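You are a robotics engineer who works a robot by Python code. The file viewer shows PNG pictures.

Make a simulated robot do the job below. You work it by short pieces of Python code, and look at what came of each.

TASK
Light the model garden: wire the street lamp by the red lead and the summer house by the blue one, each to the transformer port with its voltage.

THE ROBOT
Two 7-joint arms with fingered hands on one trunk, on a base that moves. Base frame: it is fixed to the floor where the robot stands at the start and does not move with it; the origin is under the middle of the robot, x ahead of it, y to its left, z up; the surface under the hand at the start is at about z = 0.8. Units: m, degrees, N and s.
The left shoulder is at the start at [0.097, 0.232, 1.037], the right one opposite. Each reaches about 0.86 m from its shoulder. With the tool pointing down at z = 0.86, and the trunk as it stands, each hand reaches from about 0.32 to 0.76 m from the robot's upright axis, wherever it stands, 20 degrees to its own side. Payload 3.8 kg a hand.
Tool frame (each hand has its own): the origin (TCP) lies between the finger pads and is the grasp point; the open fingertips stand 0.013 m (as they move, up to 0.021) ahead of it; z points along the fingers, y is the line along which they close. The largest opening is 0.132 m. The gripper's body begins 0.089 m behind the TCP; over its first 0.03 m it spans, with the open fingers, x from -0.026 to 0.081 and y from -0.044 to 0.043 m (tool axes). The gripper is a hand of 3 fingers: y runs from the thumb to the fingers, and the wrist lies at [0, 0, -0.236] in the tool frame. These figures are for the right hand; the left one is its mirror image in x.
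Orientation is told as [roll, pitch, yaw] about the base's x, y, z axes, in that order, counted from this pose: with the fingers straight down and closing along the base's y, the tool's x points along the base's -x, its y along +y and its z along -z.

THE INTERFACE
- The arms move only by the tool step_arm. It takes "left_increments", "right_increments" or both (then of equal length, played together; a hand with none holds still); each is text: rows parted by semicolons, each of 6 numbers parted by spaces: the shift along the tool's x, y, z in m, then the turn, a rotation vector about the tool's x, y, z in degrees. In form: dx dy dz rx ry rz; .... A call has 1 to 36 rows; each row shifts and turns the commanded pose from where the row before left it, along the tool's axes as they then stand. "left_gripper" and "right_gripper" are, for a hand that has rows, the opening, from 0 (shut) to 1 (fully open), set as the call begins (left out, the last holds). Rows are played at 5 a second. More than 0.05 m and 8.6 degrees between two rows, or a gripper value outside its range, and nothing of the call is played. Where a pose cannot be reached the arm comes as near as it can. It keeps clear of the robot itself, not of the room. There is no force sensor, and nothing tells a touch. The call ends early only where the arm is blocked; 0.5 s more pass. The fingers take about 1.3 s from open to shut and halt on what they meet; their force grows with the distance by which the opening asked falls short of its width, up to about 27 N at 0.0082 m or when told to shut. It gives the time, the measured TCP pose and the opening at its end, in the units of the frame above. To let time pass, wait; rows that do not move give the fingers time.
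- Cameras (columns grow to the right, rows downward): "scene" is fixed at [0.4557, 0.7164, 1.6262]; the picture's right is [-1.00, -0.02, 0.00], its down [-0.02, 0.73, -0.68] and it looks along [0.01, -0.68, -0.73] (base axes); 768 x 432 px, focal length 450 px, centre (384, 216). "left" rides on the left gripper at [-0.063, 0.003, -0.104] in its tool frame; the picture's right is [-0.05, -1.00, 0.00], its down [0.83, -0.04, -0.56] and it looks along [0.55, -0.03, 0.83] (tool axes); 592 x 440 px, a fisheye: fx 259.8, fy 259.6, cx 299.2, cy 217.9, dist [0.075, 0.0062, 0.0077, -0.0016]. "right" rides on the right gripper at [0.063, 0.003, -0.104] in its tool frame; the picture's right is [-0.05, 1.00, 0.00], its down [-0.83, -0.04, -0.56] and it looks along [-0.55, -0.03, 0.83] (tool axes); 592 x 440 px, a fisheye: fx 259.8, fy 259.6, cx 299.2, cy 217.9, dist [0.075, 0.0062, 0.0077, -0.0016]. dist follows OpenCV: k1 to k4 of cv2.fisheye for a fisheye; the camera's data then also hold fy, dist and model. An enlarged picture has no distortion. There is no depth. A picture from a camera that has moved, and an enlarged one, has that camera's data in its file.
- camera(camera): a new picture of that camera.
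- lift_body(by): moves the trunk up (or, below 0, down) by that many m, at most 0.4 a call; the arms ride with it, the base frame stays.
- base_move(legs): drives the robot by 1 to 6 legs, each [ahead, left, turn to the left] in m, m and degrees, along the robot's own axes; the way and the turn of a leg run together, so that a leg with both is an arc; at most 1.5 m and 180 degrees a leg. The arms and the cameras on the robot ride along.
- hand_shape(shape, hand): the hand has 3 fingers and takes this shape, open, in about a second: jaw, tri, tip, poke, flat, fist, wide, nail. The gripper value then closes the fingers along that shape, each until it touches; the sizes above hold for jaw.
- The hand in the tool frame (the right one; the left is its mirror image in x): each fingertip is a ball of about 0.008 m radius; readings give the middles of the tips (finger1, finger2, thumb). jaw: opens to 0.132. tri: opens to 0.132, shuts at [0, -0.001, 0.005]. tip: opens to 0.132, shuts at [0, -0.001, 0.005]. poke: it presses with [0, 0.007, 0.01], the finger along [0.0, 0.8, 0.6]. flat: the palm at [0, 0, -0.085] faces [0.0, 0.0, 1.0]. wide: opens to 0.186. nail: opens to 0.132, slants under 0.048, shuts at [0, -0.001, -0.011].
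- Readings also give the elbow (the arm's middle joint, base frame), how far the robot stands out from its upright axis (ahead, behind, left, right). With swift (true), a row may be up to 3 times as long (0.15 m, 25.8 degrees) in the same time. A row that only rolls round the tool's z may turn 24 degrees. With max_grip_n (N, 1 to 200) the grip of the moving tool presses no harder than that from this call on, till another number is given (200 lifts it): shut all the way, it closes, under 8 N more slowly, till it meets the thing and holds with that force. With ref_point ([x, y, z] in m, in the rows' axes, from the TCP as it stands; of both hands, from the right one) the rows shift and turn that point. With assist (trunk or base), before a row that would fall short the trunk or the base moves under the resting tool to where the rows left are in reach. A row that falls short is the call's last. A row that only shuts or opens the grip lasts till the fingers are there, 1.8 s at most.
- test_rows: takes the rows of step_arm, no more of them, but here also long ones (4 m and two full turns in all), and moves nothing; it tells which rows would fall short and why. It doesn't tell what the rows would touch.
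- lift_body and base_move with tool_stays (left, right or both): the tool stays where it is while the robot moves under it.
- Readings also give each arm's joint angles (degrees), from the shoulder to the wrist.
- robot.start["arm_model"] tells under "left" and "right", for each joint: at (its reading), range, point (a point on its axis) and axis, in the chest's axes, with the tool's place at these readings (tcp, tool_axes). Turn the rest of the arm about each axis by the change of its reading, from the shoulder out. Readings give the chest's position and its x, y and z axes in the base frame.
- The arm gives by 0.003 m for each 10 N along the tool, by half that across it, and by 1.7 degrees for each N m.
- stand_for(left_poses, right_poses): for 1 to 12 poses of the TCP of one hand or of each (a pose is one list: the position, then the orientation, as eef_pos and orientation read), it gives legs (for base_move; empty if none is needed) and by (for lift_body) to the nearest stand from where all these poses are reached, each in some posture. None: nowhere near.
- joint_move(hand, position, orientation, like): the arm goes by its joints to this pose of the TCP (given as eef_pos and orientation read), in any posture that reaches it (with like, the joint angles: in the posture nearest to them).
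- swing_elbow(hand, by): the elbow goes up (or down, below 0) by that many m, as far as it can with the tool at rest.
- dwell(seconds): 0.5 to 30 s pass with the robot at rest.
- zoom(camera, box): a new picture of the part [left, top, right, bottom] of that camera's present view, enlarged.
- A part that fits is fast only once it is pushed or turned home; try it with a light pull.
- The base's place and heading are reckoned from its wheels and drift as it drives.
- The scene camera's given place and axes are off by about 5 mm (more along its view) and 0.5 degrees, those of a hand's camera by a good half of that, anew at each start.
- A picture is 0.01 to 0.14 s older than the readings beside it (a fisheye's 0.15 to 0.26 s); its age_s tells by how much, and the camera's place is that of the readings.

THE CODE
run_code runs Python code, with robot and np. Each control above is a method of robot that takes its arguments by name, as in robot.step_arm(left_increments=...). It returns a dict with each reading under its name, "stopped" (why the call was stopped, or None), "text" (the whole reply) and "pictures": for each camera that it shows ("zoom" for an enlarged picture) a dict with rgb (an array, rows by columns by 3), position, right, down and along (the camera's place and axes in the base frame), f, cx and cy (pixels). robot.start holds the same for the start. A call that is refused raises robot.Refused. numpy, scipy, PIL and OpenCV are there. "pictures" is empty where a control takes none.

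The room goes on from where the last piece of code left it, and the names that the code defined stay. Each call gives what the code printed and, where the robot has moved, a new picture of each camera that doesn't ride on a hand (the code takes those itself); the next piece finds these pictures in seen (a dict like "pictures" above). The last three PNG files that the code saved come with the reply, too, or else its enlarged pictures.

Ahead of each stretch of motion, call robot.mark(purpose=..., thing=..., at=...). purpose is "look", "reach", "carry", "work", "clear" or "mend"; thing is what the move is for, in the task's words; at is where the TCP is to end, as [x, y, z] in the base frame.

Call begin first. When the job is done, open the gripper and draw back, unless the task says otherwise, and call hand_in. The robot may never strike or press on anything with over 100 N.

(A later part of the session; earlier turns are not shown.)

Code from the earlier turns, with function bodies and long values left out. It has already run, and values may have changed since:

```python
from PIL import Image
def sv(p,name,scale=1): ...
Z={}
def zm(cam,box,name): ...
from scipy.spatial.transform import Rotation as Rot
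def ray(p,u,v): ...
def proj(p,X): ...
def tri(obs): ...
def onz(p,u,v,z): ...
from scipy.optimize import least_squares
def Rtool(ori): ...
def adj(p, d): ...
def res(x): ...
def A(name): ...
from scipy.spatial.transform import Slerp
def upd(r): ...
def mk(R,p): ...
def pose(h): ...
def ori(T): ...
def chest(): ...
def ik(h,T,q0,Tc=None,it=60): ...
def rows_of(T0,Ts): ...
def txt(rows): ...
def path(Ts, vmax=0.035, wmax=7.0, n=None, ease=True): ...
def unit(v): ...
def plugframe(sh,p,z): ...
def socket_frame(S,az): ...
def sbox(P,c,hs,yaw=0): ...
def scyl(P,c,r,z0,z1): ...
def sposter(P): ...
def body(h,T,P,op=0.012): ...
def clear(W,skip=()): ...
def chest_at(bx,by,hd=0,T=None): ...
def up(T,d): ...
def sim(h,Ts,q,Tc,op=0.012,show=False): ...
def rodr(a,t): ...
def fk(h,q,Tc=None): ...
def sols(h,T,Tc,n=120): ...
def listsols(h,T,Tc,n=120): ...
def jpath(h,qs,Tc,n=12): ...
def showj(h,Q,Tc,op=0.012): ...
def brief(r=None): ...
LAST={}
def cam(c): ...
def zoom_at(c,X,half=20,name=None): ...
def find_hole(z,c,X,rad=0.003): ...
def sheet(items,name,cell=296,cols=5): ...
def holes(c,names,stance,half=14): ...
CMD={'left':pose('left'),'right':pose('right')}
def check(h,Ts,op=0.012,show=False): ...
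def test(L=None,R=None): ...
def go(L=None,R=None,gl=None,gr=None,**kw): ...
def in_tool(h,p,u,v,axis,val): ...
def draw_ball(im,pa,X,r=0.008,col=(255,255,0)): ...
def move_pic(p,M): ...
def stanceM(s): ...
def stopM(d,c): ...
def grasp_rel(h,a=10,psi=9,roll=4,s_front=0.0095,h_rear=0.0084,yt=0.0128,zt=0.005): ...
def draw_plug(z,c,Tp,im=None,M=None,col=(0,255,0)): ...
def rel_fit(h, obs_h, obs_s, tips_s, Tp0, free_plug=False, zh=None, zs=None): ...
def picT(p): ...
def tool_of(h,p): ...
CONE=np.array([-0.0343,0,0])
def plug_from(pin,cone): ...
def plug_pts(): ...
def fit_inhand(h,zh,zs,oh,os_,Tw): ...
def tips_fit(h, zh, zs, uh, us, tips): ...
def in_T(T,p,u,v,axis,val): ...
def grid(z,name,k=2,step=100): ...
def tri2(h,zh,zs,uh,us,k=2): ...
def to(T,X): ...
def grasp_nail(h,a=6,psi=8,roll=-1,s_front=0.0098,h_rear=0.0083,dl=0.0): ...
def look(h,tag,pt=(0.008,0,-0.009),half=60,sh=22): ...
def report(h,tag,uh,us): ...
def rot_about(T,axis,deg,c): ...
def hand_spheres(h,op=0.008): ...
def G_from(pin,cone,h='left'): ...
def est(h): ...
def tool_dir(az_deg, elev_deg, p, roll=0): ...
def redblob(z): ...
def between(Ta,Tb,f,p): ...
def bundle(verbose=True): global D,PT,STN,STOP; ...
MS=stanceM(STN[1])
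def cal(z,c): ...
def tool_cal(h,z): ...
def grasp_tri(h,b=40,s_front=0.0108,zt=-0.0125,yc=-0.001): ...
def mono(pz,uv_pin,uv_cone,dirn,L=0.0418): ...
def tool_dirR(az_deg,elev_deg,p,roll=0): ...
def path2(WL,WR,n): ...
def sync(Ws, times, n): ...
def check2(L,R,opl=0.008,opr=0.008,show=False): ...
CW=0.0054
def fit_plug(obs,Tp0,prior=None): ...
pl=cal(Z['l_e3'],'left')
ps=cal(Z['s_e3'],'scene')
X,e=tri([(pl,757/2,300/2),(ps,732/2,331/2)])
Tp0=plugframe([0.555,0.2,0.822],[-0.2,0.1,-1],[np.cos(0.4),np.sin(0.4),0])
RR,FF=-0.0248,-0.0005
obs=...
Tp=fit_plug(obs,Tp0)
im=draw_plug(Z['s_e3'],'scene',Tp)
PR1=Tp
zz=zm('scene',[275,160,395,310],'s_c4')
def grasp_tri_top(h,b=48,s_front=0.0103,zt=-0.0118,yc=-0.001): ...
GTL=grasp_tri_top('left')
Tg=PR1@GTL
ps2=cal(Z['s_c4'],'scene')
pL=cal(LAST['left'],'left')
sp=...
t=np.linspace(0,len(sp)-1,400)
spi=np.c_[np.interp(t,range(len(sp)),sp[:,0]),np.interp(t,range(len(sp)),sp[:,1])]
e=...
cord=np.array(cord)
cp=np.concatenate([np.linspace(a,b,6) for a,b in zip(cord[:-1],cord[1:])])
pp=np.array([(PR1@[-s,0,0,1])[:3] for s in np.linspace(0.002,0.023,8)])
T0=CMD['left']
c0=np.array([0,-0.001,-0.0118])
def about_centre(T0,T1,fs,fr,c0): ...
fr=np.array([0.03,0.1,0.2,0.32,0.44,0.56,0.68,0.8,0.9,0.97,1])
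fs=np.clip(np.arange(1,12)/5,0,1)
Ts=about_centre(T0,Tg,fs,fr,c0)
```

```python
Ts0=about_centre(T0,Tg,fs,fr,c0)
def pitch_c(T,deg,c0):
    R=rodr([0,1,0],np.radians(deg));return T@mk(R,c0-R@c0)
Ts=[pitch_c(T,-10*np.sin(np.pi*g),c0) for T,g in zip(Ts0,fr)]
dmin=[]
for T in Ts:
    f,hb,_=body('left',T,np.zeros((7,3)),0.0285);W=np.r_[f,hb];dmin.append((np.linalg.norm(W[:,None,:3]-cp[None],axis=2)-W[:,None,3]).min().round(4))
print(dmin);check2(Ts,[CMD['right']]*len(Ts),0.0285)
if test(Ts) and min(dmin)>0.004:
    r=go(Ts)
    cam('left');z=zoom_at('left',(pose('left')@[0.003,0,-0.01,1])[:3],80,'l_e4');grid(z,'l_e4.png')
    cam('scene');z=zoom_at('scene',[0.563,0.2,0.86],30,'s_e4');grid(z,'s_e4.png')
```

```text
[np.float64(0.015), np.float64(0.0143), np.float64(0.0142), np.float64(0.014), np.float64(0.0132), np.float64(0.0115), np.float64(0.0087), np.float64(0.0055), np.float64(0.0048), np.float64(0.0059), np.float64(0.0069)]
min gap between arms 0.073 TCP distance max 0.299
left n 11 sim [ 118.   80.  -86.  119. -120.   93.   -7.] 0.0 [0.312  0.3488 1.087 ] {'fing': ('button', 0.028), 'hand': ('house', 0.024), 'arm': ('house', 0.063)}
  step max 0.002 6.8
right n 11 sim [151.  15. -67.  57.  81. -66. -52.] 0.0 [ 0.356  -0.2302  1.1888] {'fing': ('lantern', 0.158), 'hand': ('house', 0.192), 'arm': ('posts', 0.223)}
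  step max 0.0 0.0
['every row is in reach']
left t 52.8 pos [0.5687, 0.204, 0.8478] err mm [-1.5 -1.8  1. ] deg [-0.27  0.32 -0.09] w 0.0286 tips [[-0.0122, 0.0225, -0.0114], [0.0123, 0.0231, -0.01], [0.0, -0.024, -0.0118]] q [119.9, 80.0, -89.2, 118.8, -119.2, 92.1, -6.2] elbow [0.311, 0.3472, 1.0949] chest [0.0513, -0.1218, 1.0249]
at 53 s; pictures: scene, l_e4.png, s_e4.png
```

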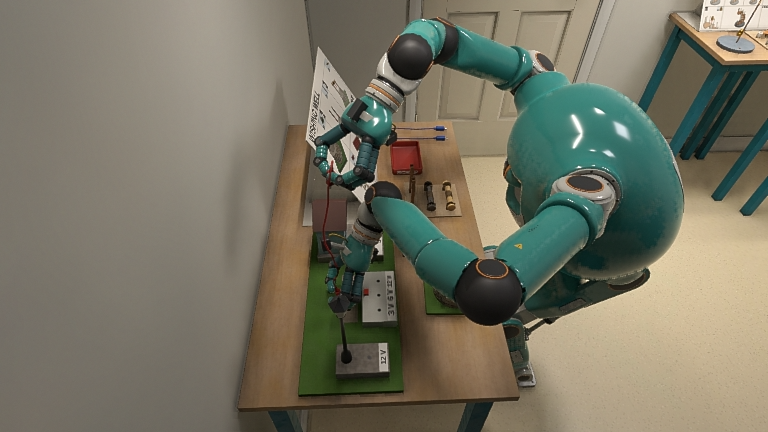

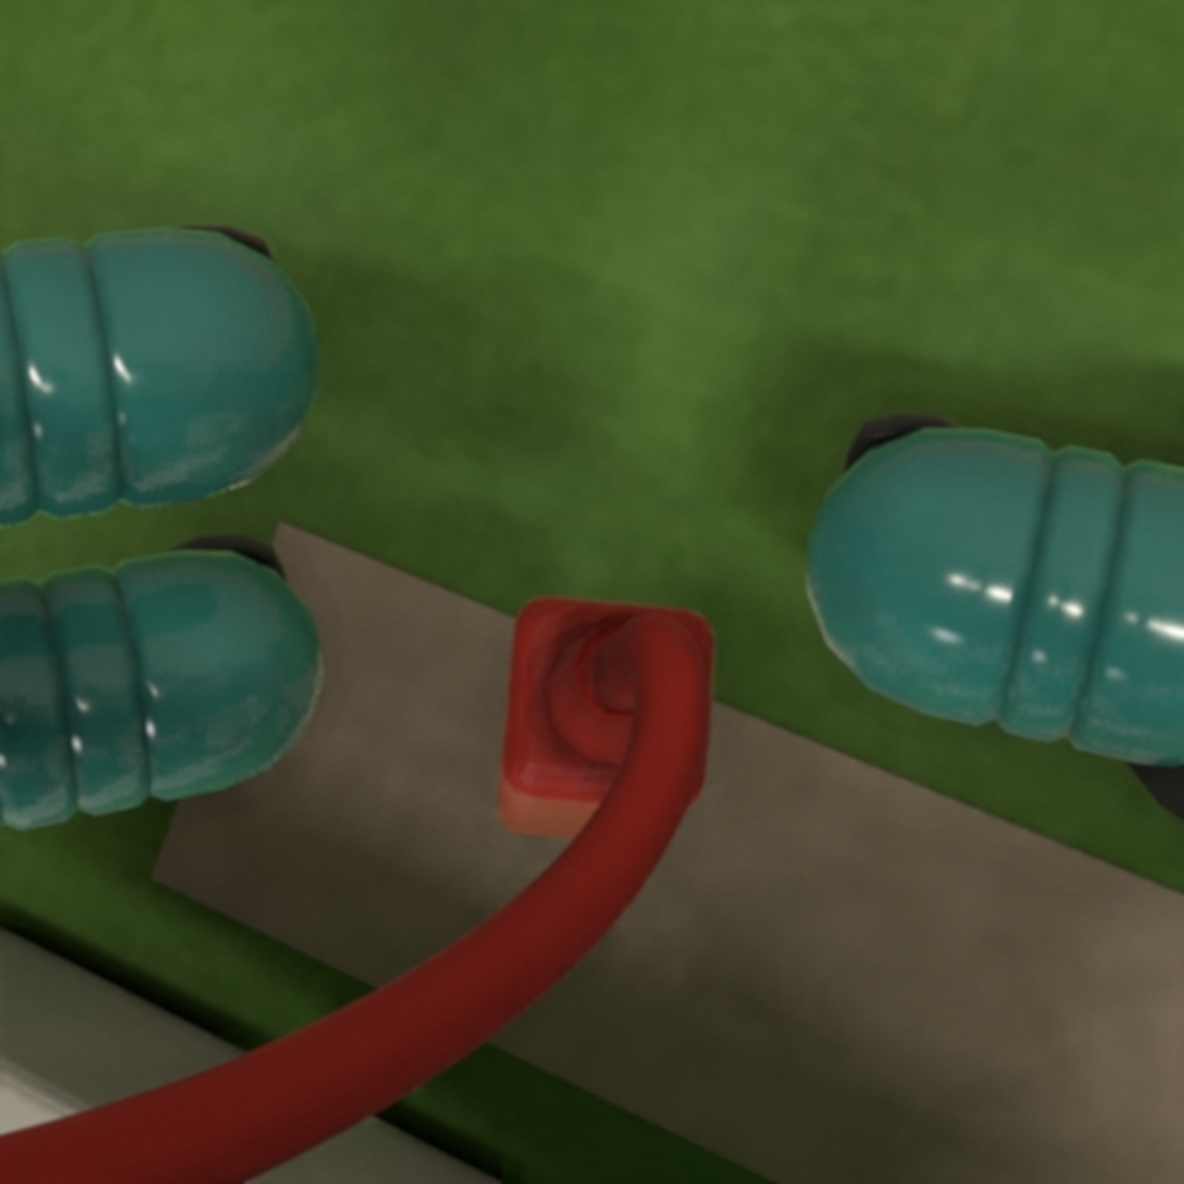

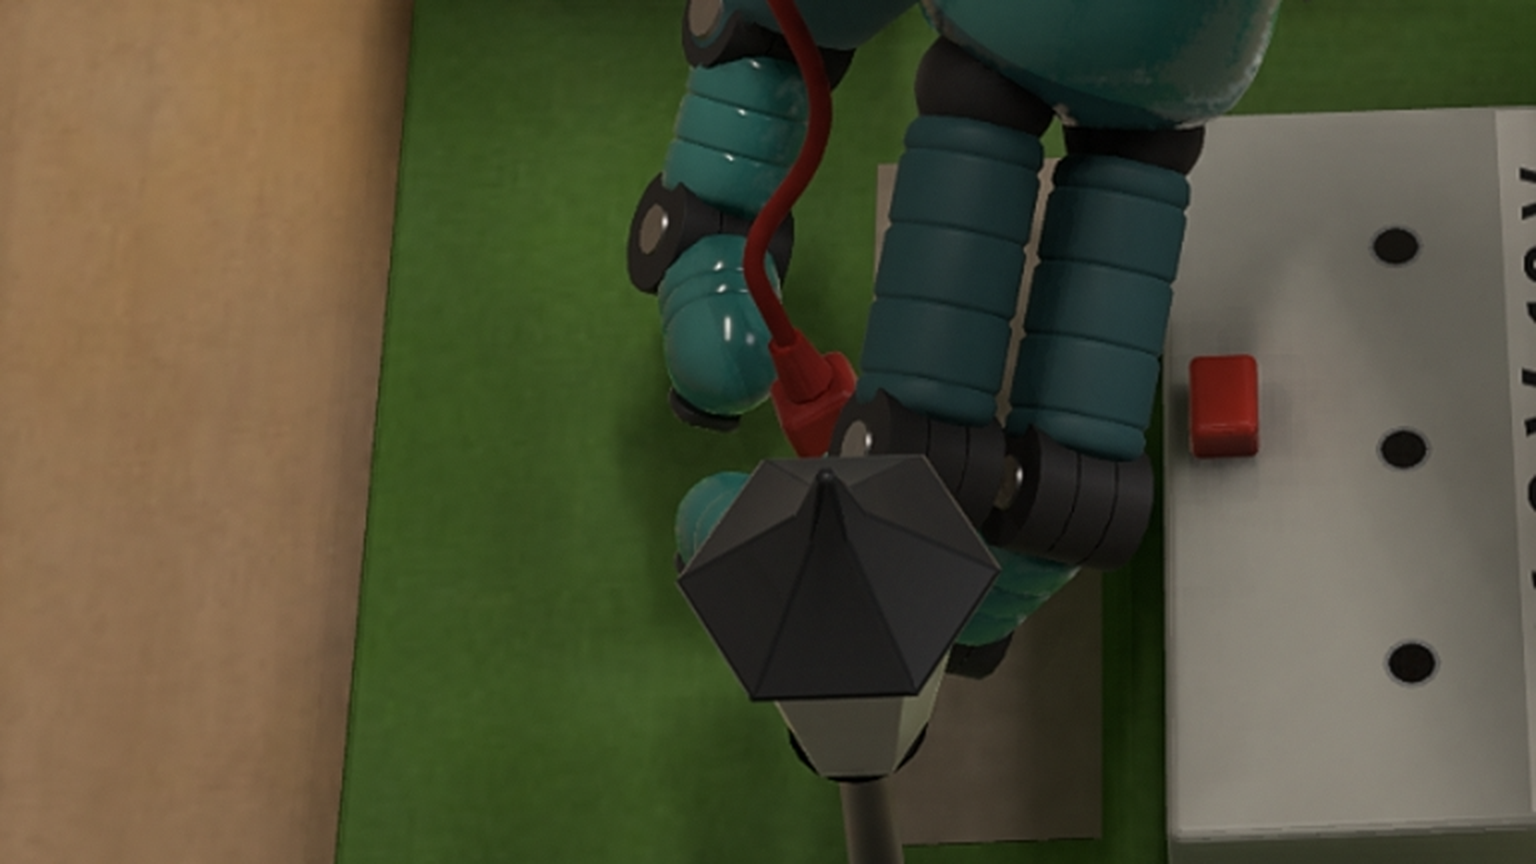

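```python
cam('left');z=zoom_at('left',(pose('left')@[0.003,0,-0.01,1])[:3],80,'l_e5');grid(z,'l_e5.png')
cam('scene');z=zoom_at('scene',[0.56,0.2,0.86],18,'s_e5');grid(z,'s_e5.png')
```

```text
at 53 s; pictures: l_e5.png, s_e5.png
```

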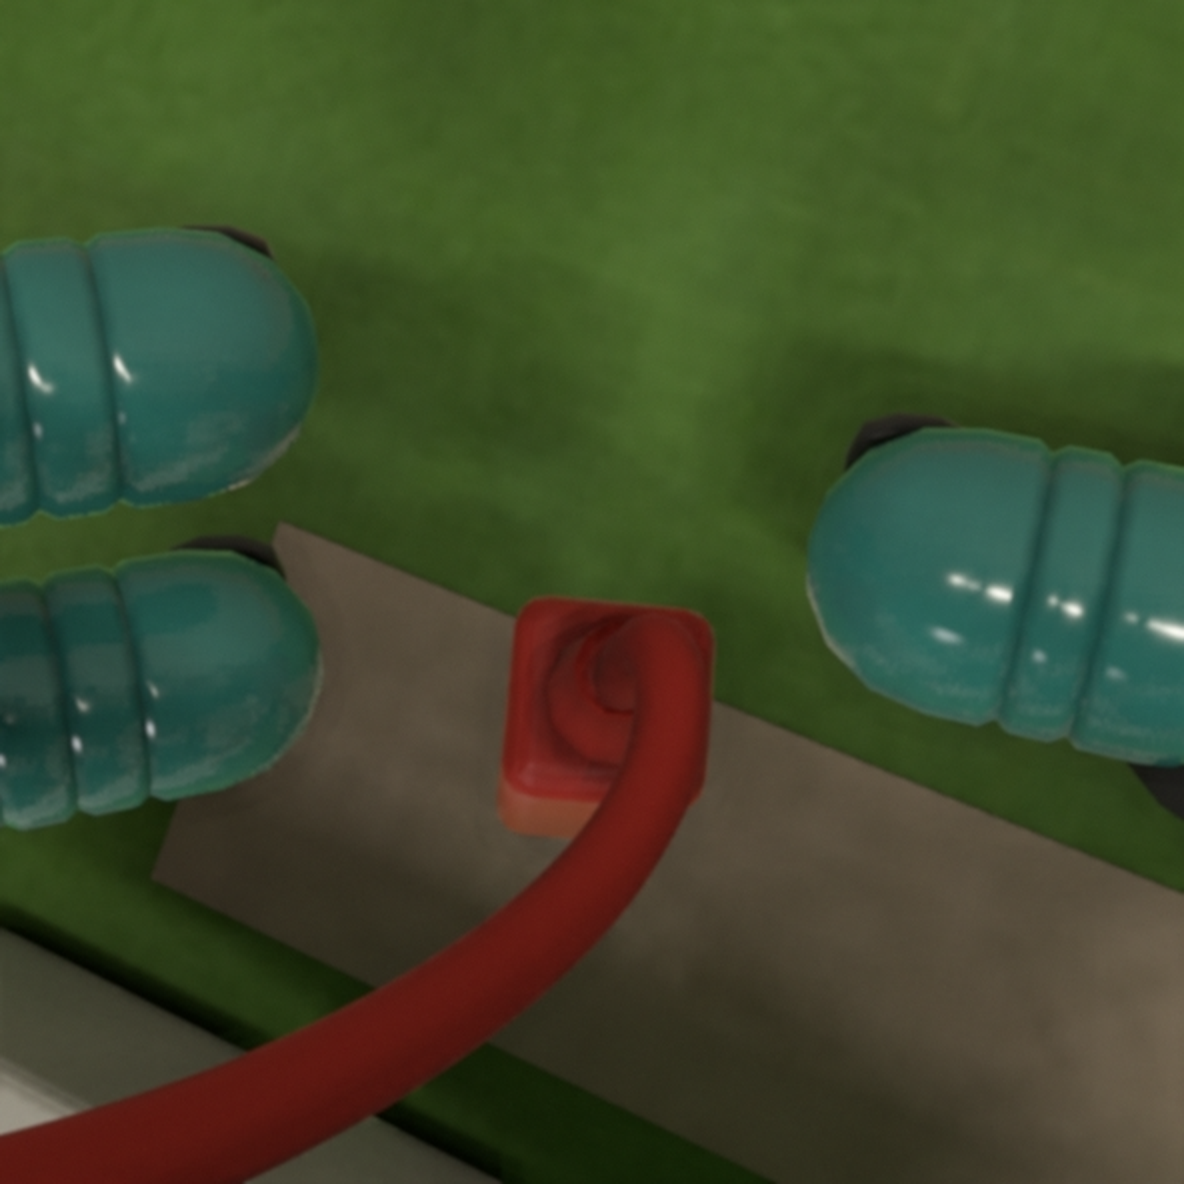

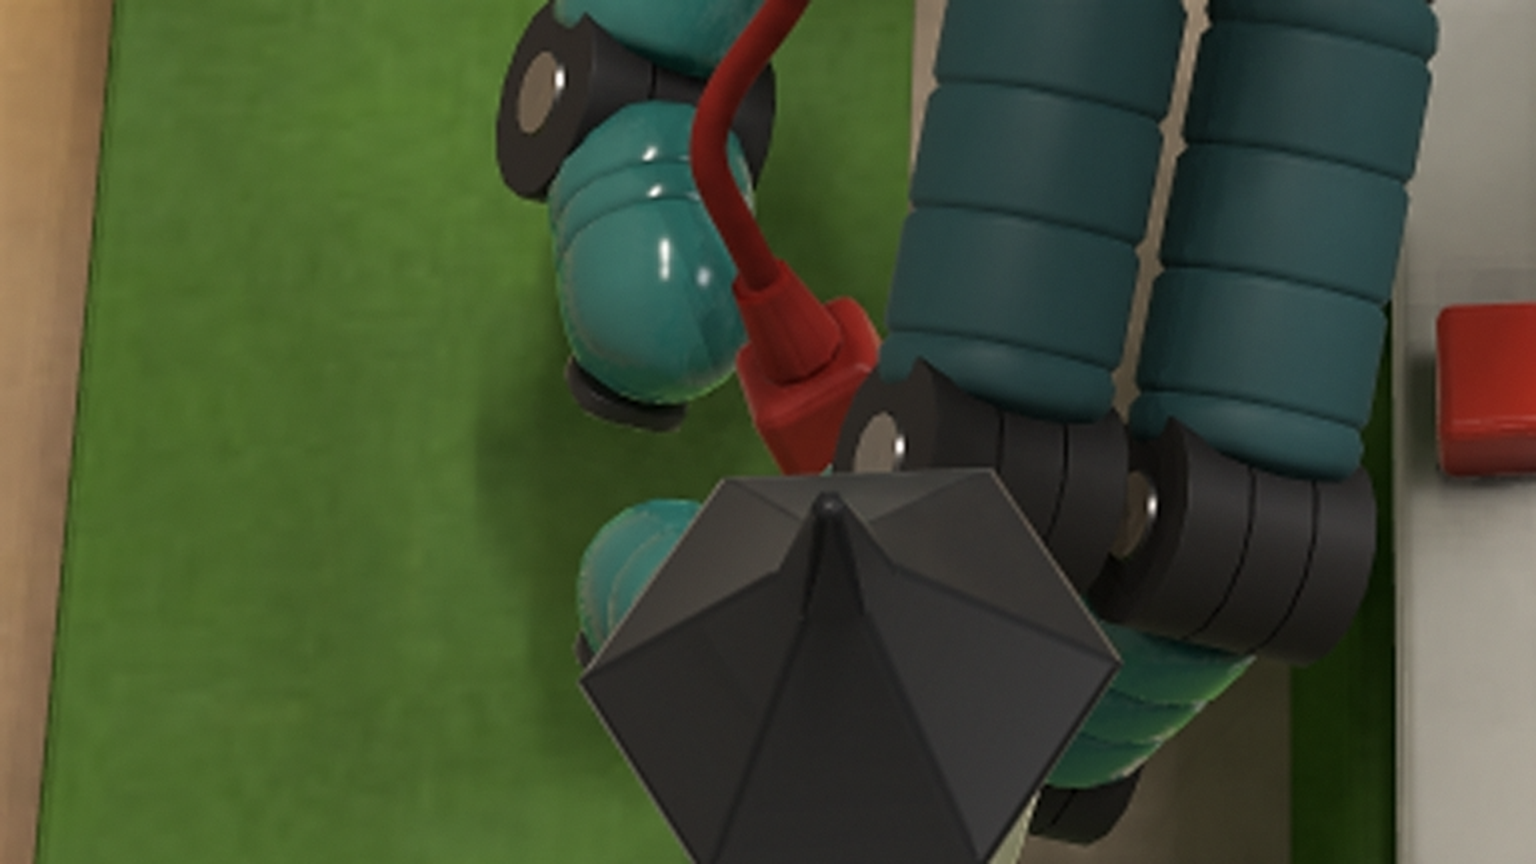

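```python
pl=cal(Z['l_e5'],'left');ps=cal(Z['s_e5'],'scene');Tw=tool_cal('left',Z['l_e5'])
obs=[(pl,[RR,CW,CW],526,606,3),(pl,[RR,-CW,CW],708,619,3),(pl,[RR,CW,-CW],511,786,3),(pl,[RR,-CW,-CW],699,797,4),(pl,[FF,CW,-CW],505,826,4),(pl,CONE,628,668,4),(ps,CONE,762,278,3),(ps,[RR,-CW,CW],744,360,4),(ps,[RR,-CW,-CW],848,305,4),(ps,[RR,CW,CW],765,420,5)]
Tp=fit_plug(obs,PR1);print(Tp)
X=np.array([tri([(pl,a[0]/2,a[1]/2),(ps,b[0]/2,b[1]/2)])[0] for a,b in[((180,367),(665,585)),((950,574),(658,305))]]);print('tips tool',to(Tw,X)*1000,'in plug',to(Tp,X)*[-1000,1000,1000])
Tg=Tp@GTL;d=np.linalg.inv(Tw)@Tg;print(d[:3,3]*1000,Rot.from_matrix(d[:3,:3]).as_rotvec(degrees=True))
im=draw_plug(Z['s_e5'],'scene',Tp);Image.fromarray(im).resize((1536,864),Image.LANCZOS).save('b.png')
```

```text
res [ 0.2 -0.3 -0.4 -0.2  0.6 -0.1 -0.1  0.1 -0.5  0.  -0.   0.4  0.2  0.7 -0.5 -0.5  0.5 -1.2  0.2  0.7]
[[-0.3647 -0.3222  0.8736  0.5482]
 [ 0.2062  0.887   0.4132  0.1988]
 [-0.908   0.3308 -0.257   0.8386]
 [ 0.      0.      0.      1.    ]]
tips tool [[-11.7155  22.8665 -11.3604]
 [  1.1209 -24.2654 -10.5884]] in plug [[ 31.0184  26.5017  16.7809]
 [ 22.2023 -21.1202  10.3607]]
[ 9.5518 -1.7765 -4.8105] [-0.0551  1.9426  2.3656]
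at 53 s; pictures: b.png
```

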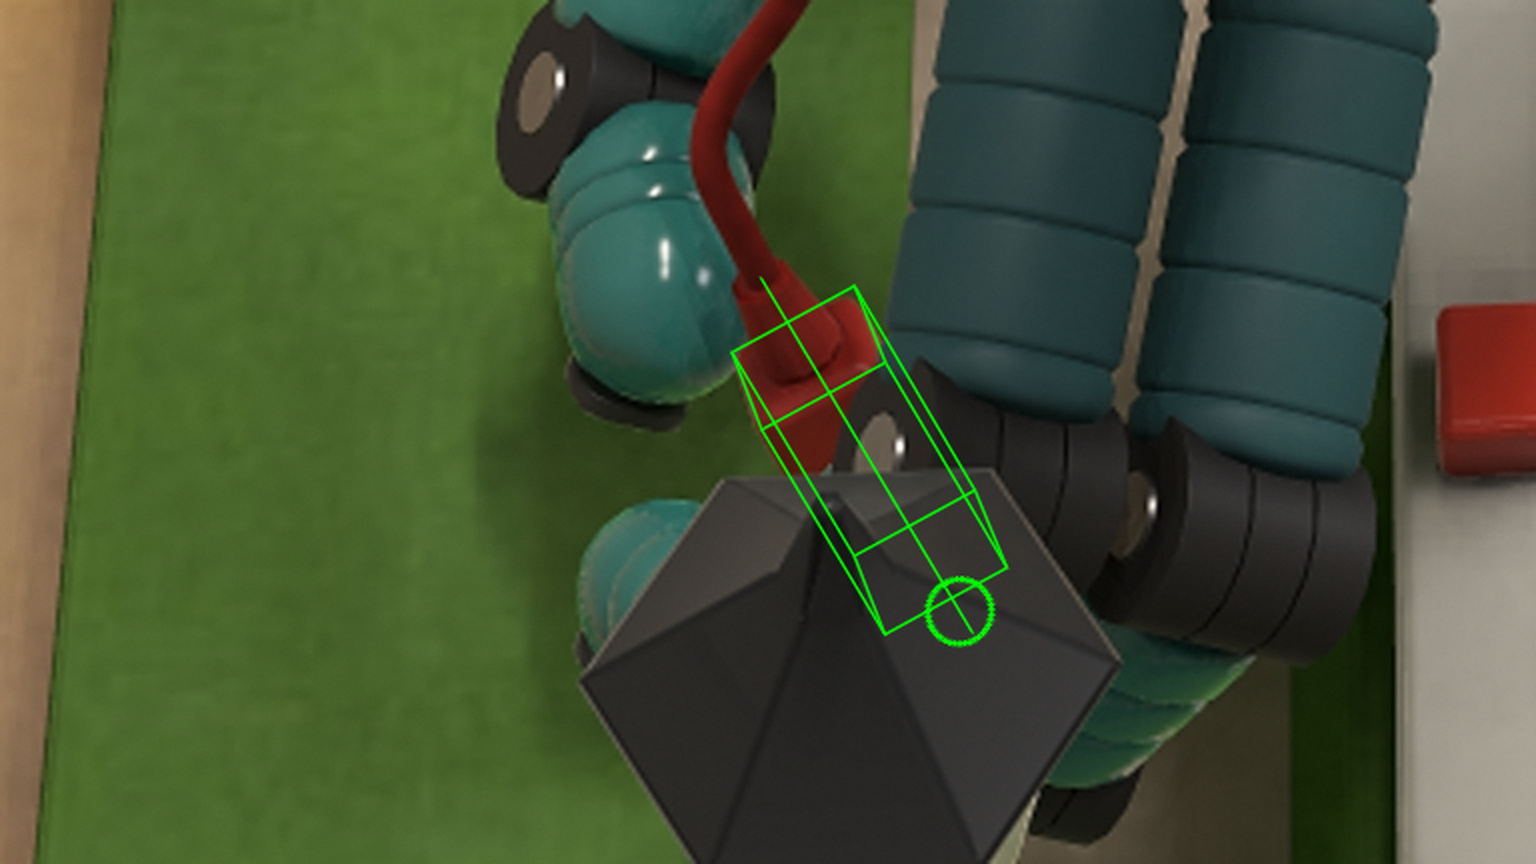

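```python
CMD['left']=Tw
dW=Tp[:3,:3]@[0.0029,-0.002,-0.0096]
cW=(Tw@np.r_[c0,1])[:3]
Tg=up(rot_about(Tw,Tw[:3,2],2.0,cW),dW)
r=go(path([Tw,Tg],n=3))
cam('left');z=zoom_at('left',(pose('left')@[0.003,0,-0.01,1])[:3],80,'l_e6');grid(z,'l_e6.png')
cam('scene');z=zoom_at('scene',[0.56,0.2,0.86],18,'s_e6');grid(z,'s_e6.png')
```

```text
left t 53.7 pos [0.5604, 0.1983, 0.8472] err mm [ 0.1 -2.7 -0.9] deg [ 0.18 -0.26 -0.03] w 0.0286 tips [[-0.0122, 0.0225, -0.0114], [0.0123, 0.0231, -0.01], [0.0, -0.024, -0.0118]] q [120.0, 79.7, -89.3, 120.8, -119.3, 93.3, -6.3] elbow [0.316, 0.3468, 1.0946] chest [0.0512, -0.1218, 1.0249]
at 54 s; pictures: scene, l_e6.png, s_e6.png
```

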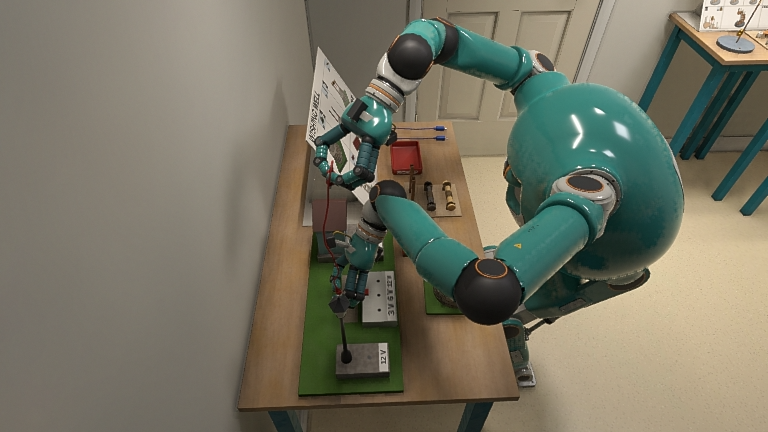

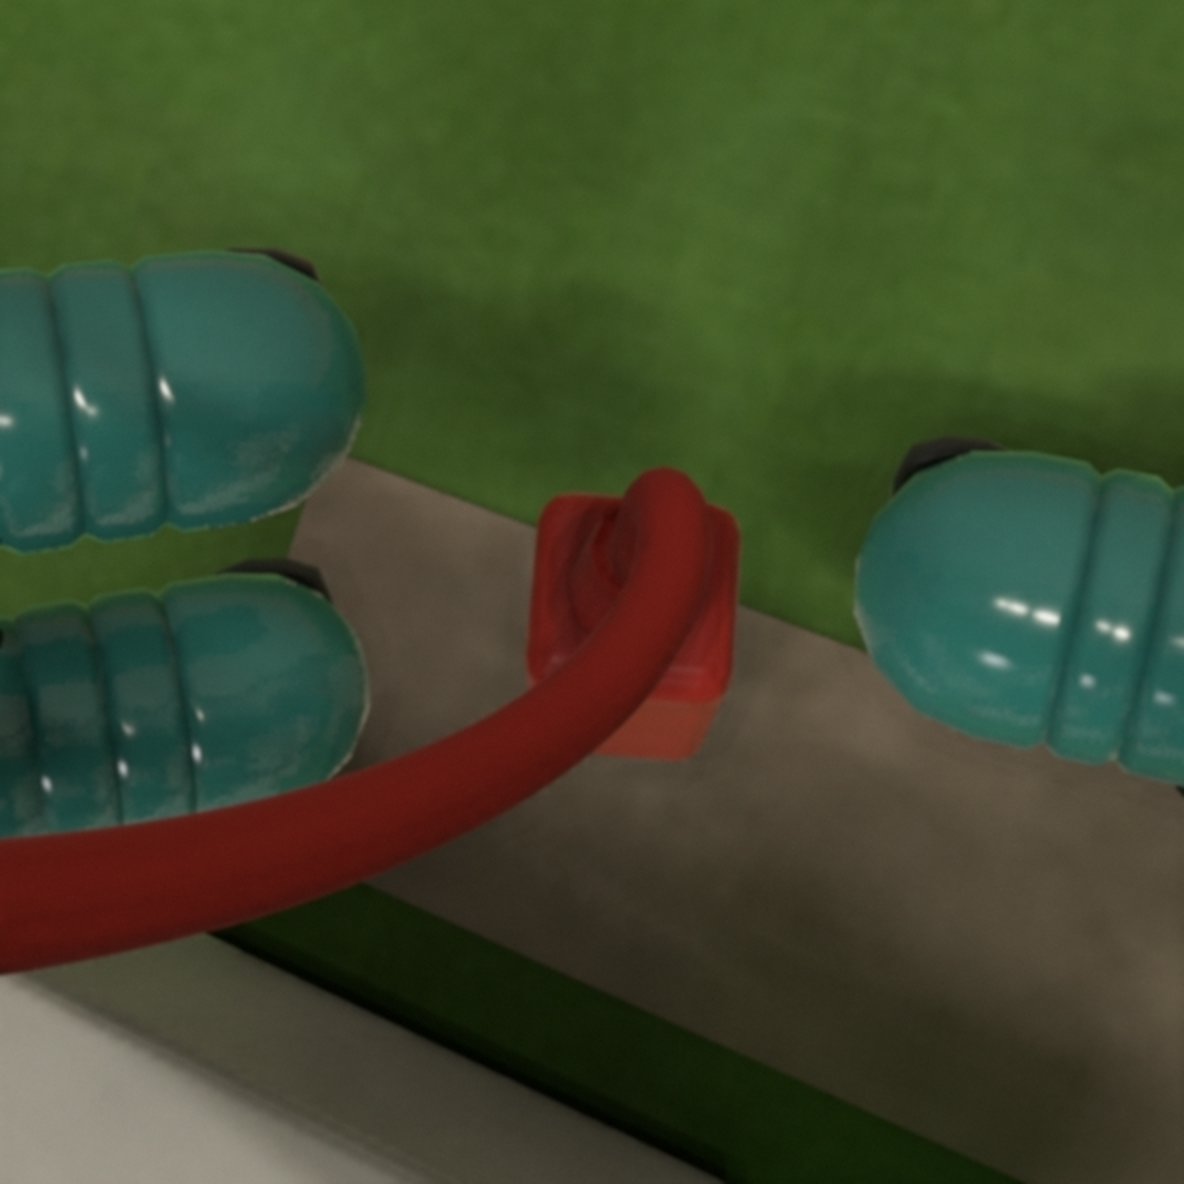

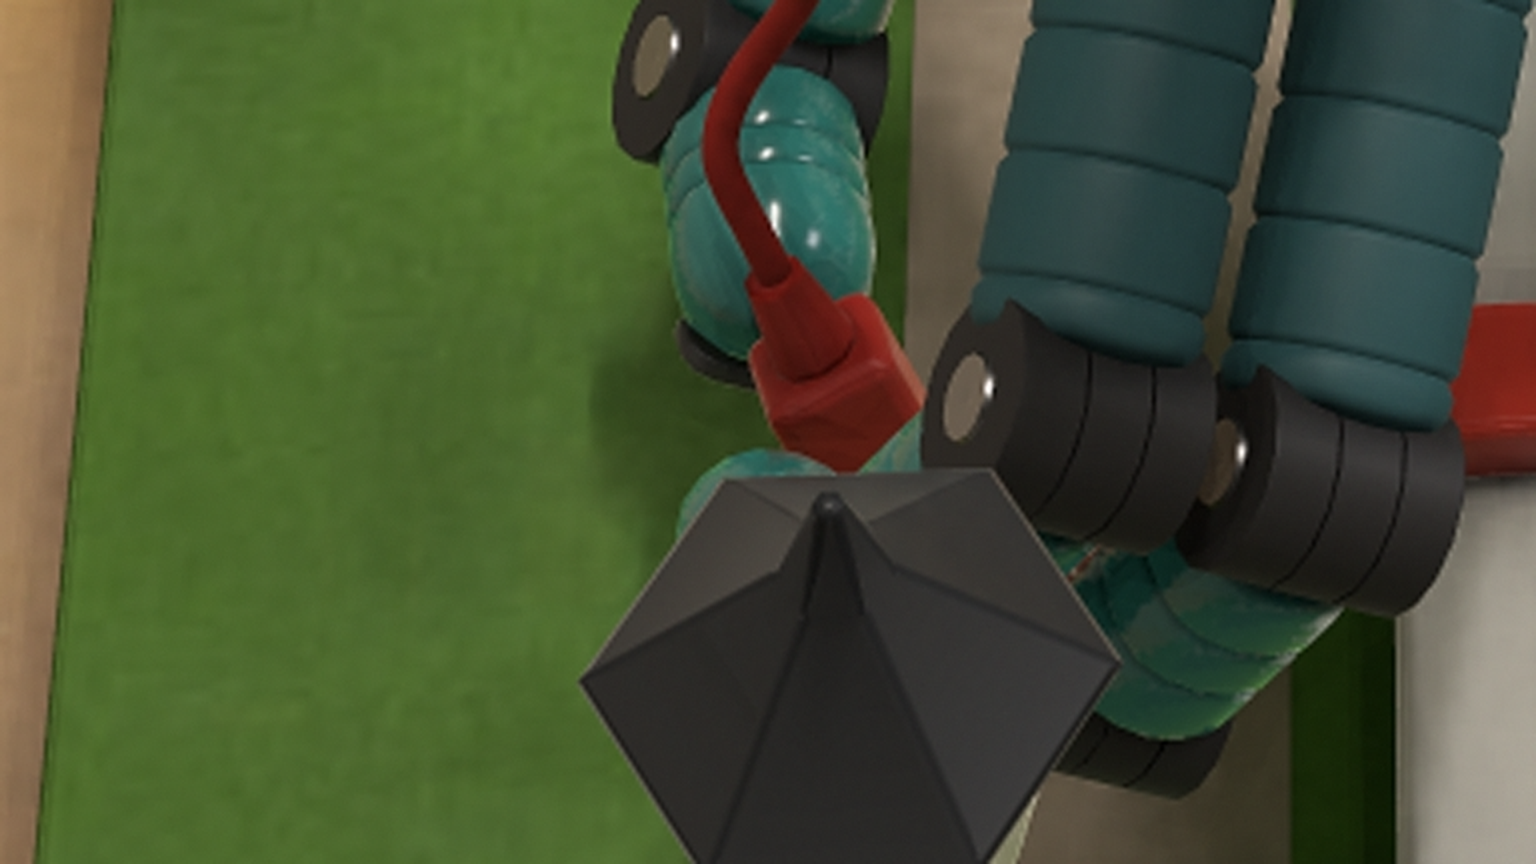

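```python
pl=cal(Z['l_e6'],'left');ps=cal(Z['s_e6'],'scene');Tw=tool_cal('left',Z['l_e6'])
obs=[(pl,[RR,CW,CW],549,503,3),(pl,[RR,-CW,CW],733,517,3),(pl,[RR,CW,-CW],534,681,4),(pl,[RR,-CW,-CW],721,692,3),(pl,[FF,-CW,-CW],688,753,4),(ps,CONE,775,273,3),(ps,[RR,-CW,CW],757,355,4),(ps,[RR,-CW,-CW],861,300,4),(ps,[RR,CW,CW],778,415,5)]
Tp=fit_plug(obs,Tp);print(Tp)
X=np.array([tri([(pl,a[0]/2,a[1]/2),(ps,b[0]/2,b[1]/2)])[0] for a,b in[((227,391),(765,535)),((999,596),(772,262))]]);print('tips tool',to(Tw,X)*1000,'in plug',to(Tp,X)*[-1000,1000,1000])
tv=np.array([[-0.0118,0.0225,-0.0117],[0.012,0.023,-0.0115],[0.0005,-0.024,-0.0128]]);print(to(Tp,tv@Tw[:3,:3].T+Tw[:3,3])*[-1000,1000,1000])
print('b',np.degrees(np.arccos(Tp[:3,0]@Tw[:3,2])))
z=zoom_at('left',(pose('left')@[0.003,0,-0.01,1])[:3],80,'l_e7');print(np.abs(z['rgb'].astype(int)-Z['l_e6']['rgb']).mean())
```

```text
res [ 0.5 -1.1 -0.7 -1.5  0.9 -1.5  0.5 -2.  -0.5  0.7  2.6  0.1  2.1 -0.9  2.7 -1.9  2.1  0.2]
[[-0.4069 -0.3071  0.8603  0.545 ]
 [ 0.2075  0.8861  0.4144  0.1955]
 [-0.8896  0.3471 -0.2969  0.8358]
 [ 0.      0.      0.      1.    ]]
tips tool [[-11.1037  23.1244  -9.5169]
 [  1.7966 -24.7578  -9.0114]] in plug [[ 29.4606  24.7614   9.804 ]
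 [ 20.0149 -23.4564   3.081 ]]
[[ 31.3546  24.161    8.5029]
 [ 12.3303  24.01    -5.8074]
 [ 23.3294 -22.6553   0.8492]]
b 52.568635951961696
1.0603923179936694
at 54 s; pictures: l_e7.png
```

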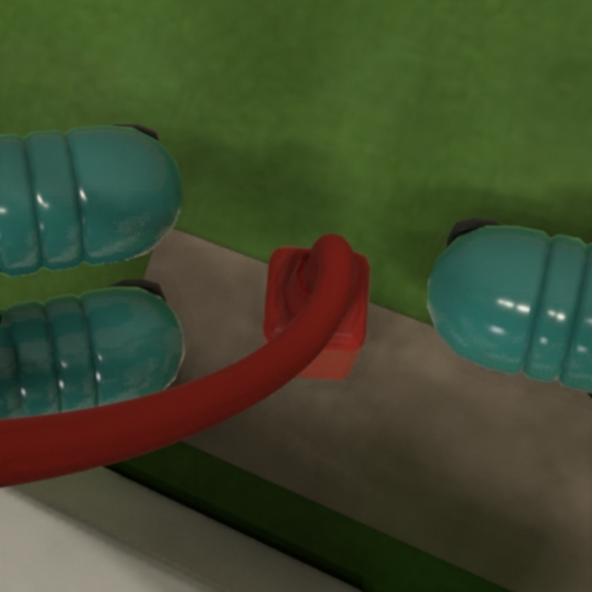

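```python
def fit_rel(h,zh,pother,oh,oo,tips_o,Tp0,sig_t=0.002):
    # unknown: tool offset and plug pose; hand picture rides with the tool
    T0=tool_cal(h,zh);ph0=cal(zh,h)
    def res(x):
        M=stopM(x[:6],T0[:3,3]);Tp=stopM(x[6:],Tp0[:3,3])@Tp0;ph=move_pic(ph0,M);r=[]
        for X,u,v,sg in oh: r+=list((proj(ph,(Tp@np.r_[X,1])[:3])-[u/2,v/2])/sg)
        for X,u,v,sg in oo: r+=list((proj(pother,(Tp@np.r_[X,1])[:3])-[u/2,v/2])/sg)
        for X,u,v,sg in tips_o: r+=list((proj(pother,(M@T0@np.r_[X,1])[:3])-[u/2,v/2])/sg)
        return np.r_[r,x[:3]/sig_t,x[3:6]/np.radians(0.3)]
    s=least_squares(res,np.zeros(12),x_scale=([0.001]*3+[0.02]*3)*2);print('res',s.fun.round(1),'tool off',s.x[:3]*1000)
    return stopM(s.x[:6],T0[:3,3])@T0,stopM(s.x[6:],Tp0[:3,3])@Tp0
Tw,Tp=fit_rel('left',Z['l_e6'],ps,[o[1:] for o in obs[:5]],[o[1:] for o in obs[5:]],[(tv[0],765,535,5),(tv[2],772,262,4)],Tp)
print(to(Tp,tv@Tw[:3,:3].T+Tw[:3,3])*[-1000,1000,1000],'b',np.degrees(np.arccos(Tp[:3,0]@Tw[:3,2])))
print([proj(cal(Z['l_e6'],'left'),(tool_cal('left',Z['l_e6'])@np.r_[f,1])[:3])*2 for f in tv])
```

```text
res [ 0.1 -0.4 -0.3 -0.5  0.3 -0.   0.4  0.2 -0.4  0.1  0.5  0.6 -0.3 -0.5  0.8 -1.   0.1  0.6 -0.8  0.4 -0.4 -0.6  0.7  1.1 -0.8  0.2  0.1  0.1] tool off [ 1.462   2.2699 -1.501 ]
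[[ 28.4457  24.0266   9.7897]
 [ 10.1906  23.806   -5.4887]
 [ 20.6716 -22.8312   2.1307]] b 49.58876957051887
[array([232.5509, 386.7449]), array([250.1557, 703.7016]), array([1002.7284,  603.396 ])]
at 54 s; pictures: none, as the robot has not moved
```

```python
CMD['left']=Tw
Tg=up(Tw,Tp[:3,:3]@[0,-0.0004,-0.0021])
r=go([Tg],gl=0.16)
r=go([Tg,Tg,Tg],gl=0.0,max_grip_n=6)
cam('left');z=zoom_at('left',(pose('left')@[0.003,0,-0.01,1])[:3],80,'l_e8');grid(z,'l_e8.png')
cam('scene');z=zoom_at('scene',[0.56,0.2,0.86],18,'s_e8');grid(z,'s_e8.png')
```

```text
left t 54.4 pos [0.5575, 0.1979, 0.8469] err mm [-2.5 -1.2  1.3] deg [-0.02 -0.15  0.01] w 0.028 tips [[-0.0117, 0.0207, -0.0105], [0.0112, 0.0205, -0.0111], [0.0001, -0.0221, -0.013]] q [120.1, 79.8, -89.2, 121.2, -119.1, 93.6, -6.1] elbow [0.3116, 0.3515, 1.0954] chest [0.0512, -0.1218, 1.0249]
left t 56.2 pos [0.5575, 0.1979, 0.8468] err mm [-2.5 -1.2  1.2] deg [-0.02 -0.15  0.01] w 0.0069 tips [[-0.0121, 0.0113, -0.0111], [0.0122, 0.0114, -0.0105], [-0.0003, -0.0142, -0.0115]] q [120.1, 79.8, -89.2, 121.2, -119.1, 93.6, -6.1] elbow [0.3116, 0.3515, 1.0954] chest [0.0512, -0.1218, 1.0249]
at 56 s; pictures: scene, l_e8.png, s_e8.png
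```

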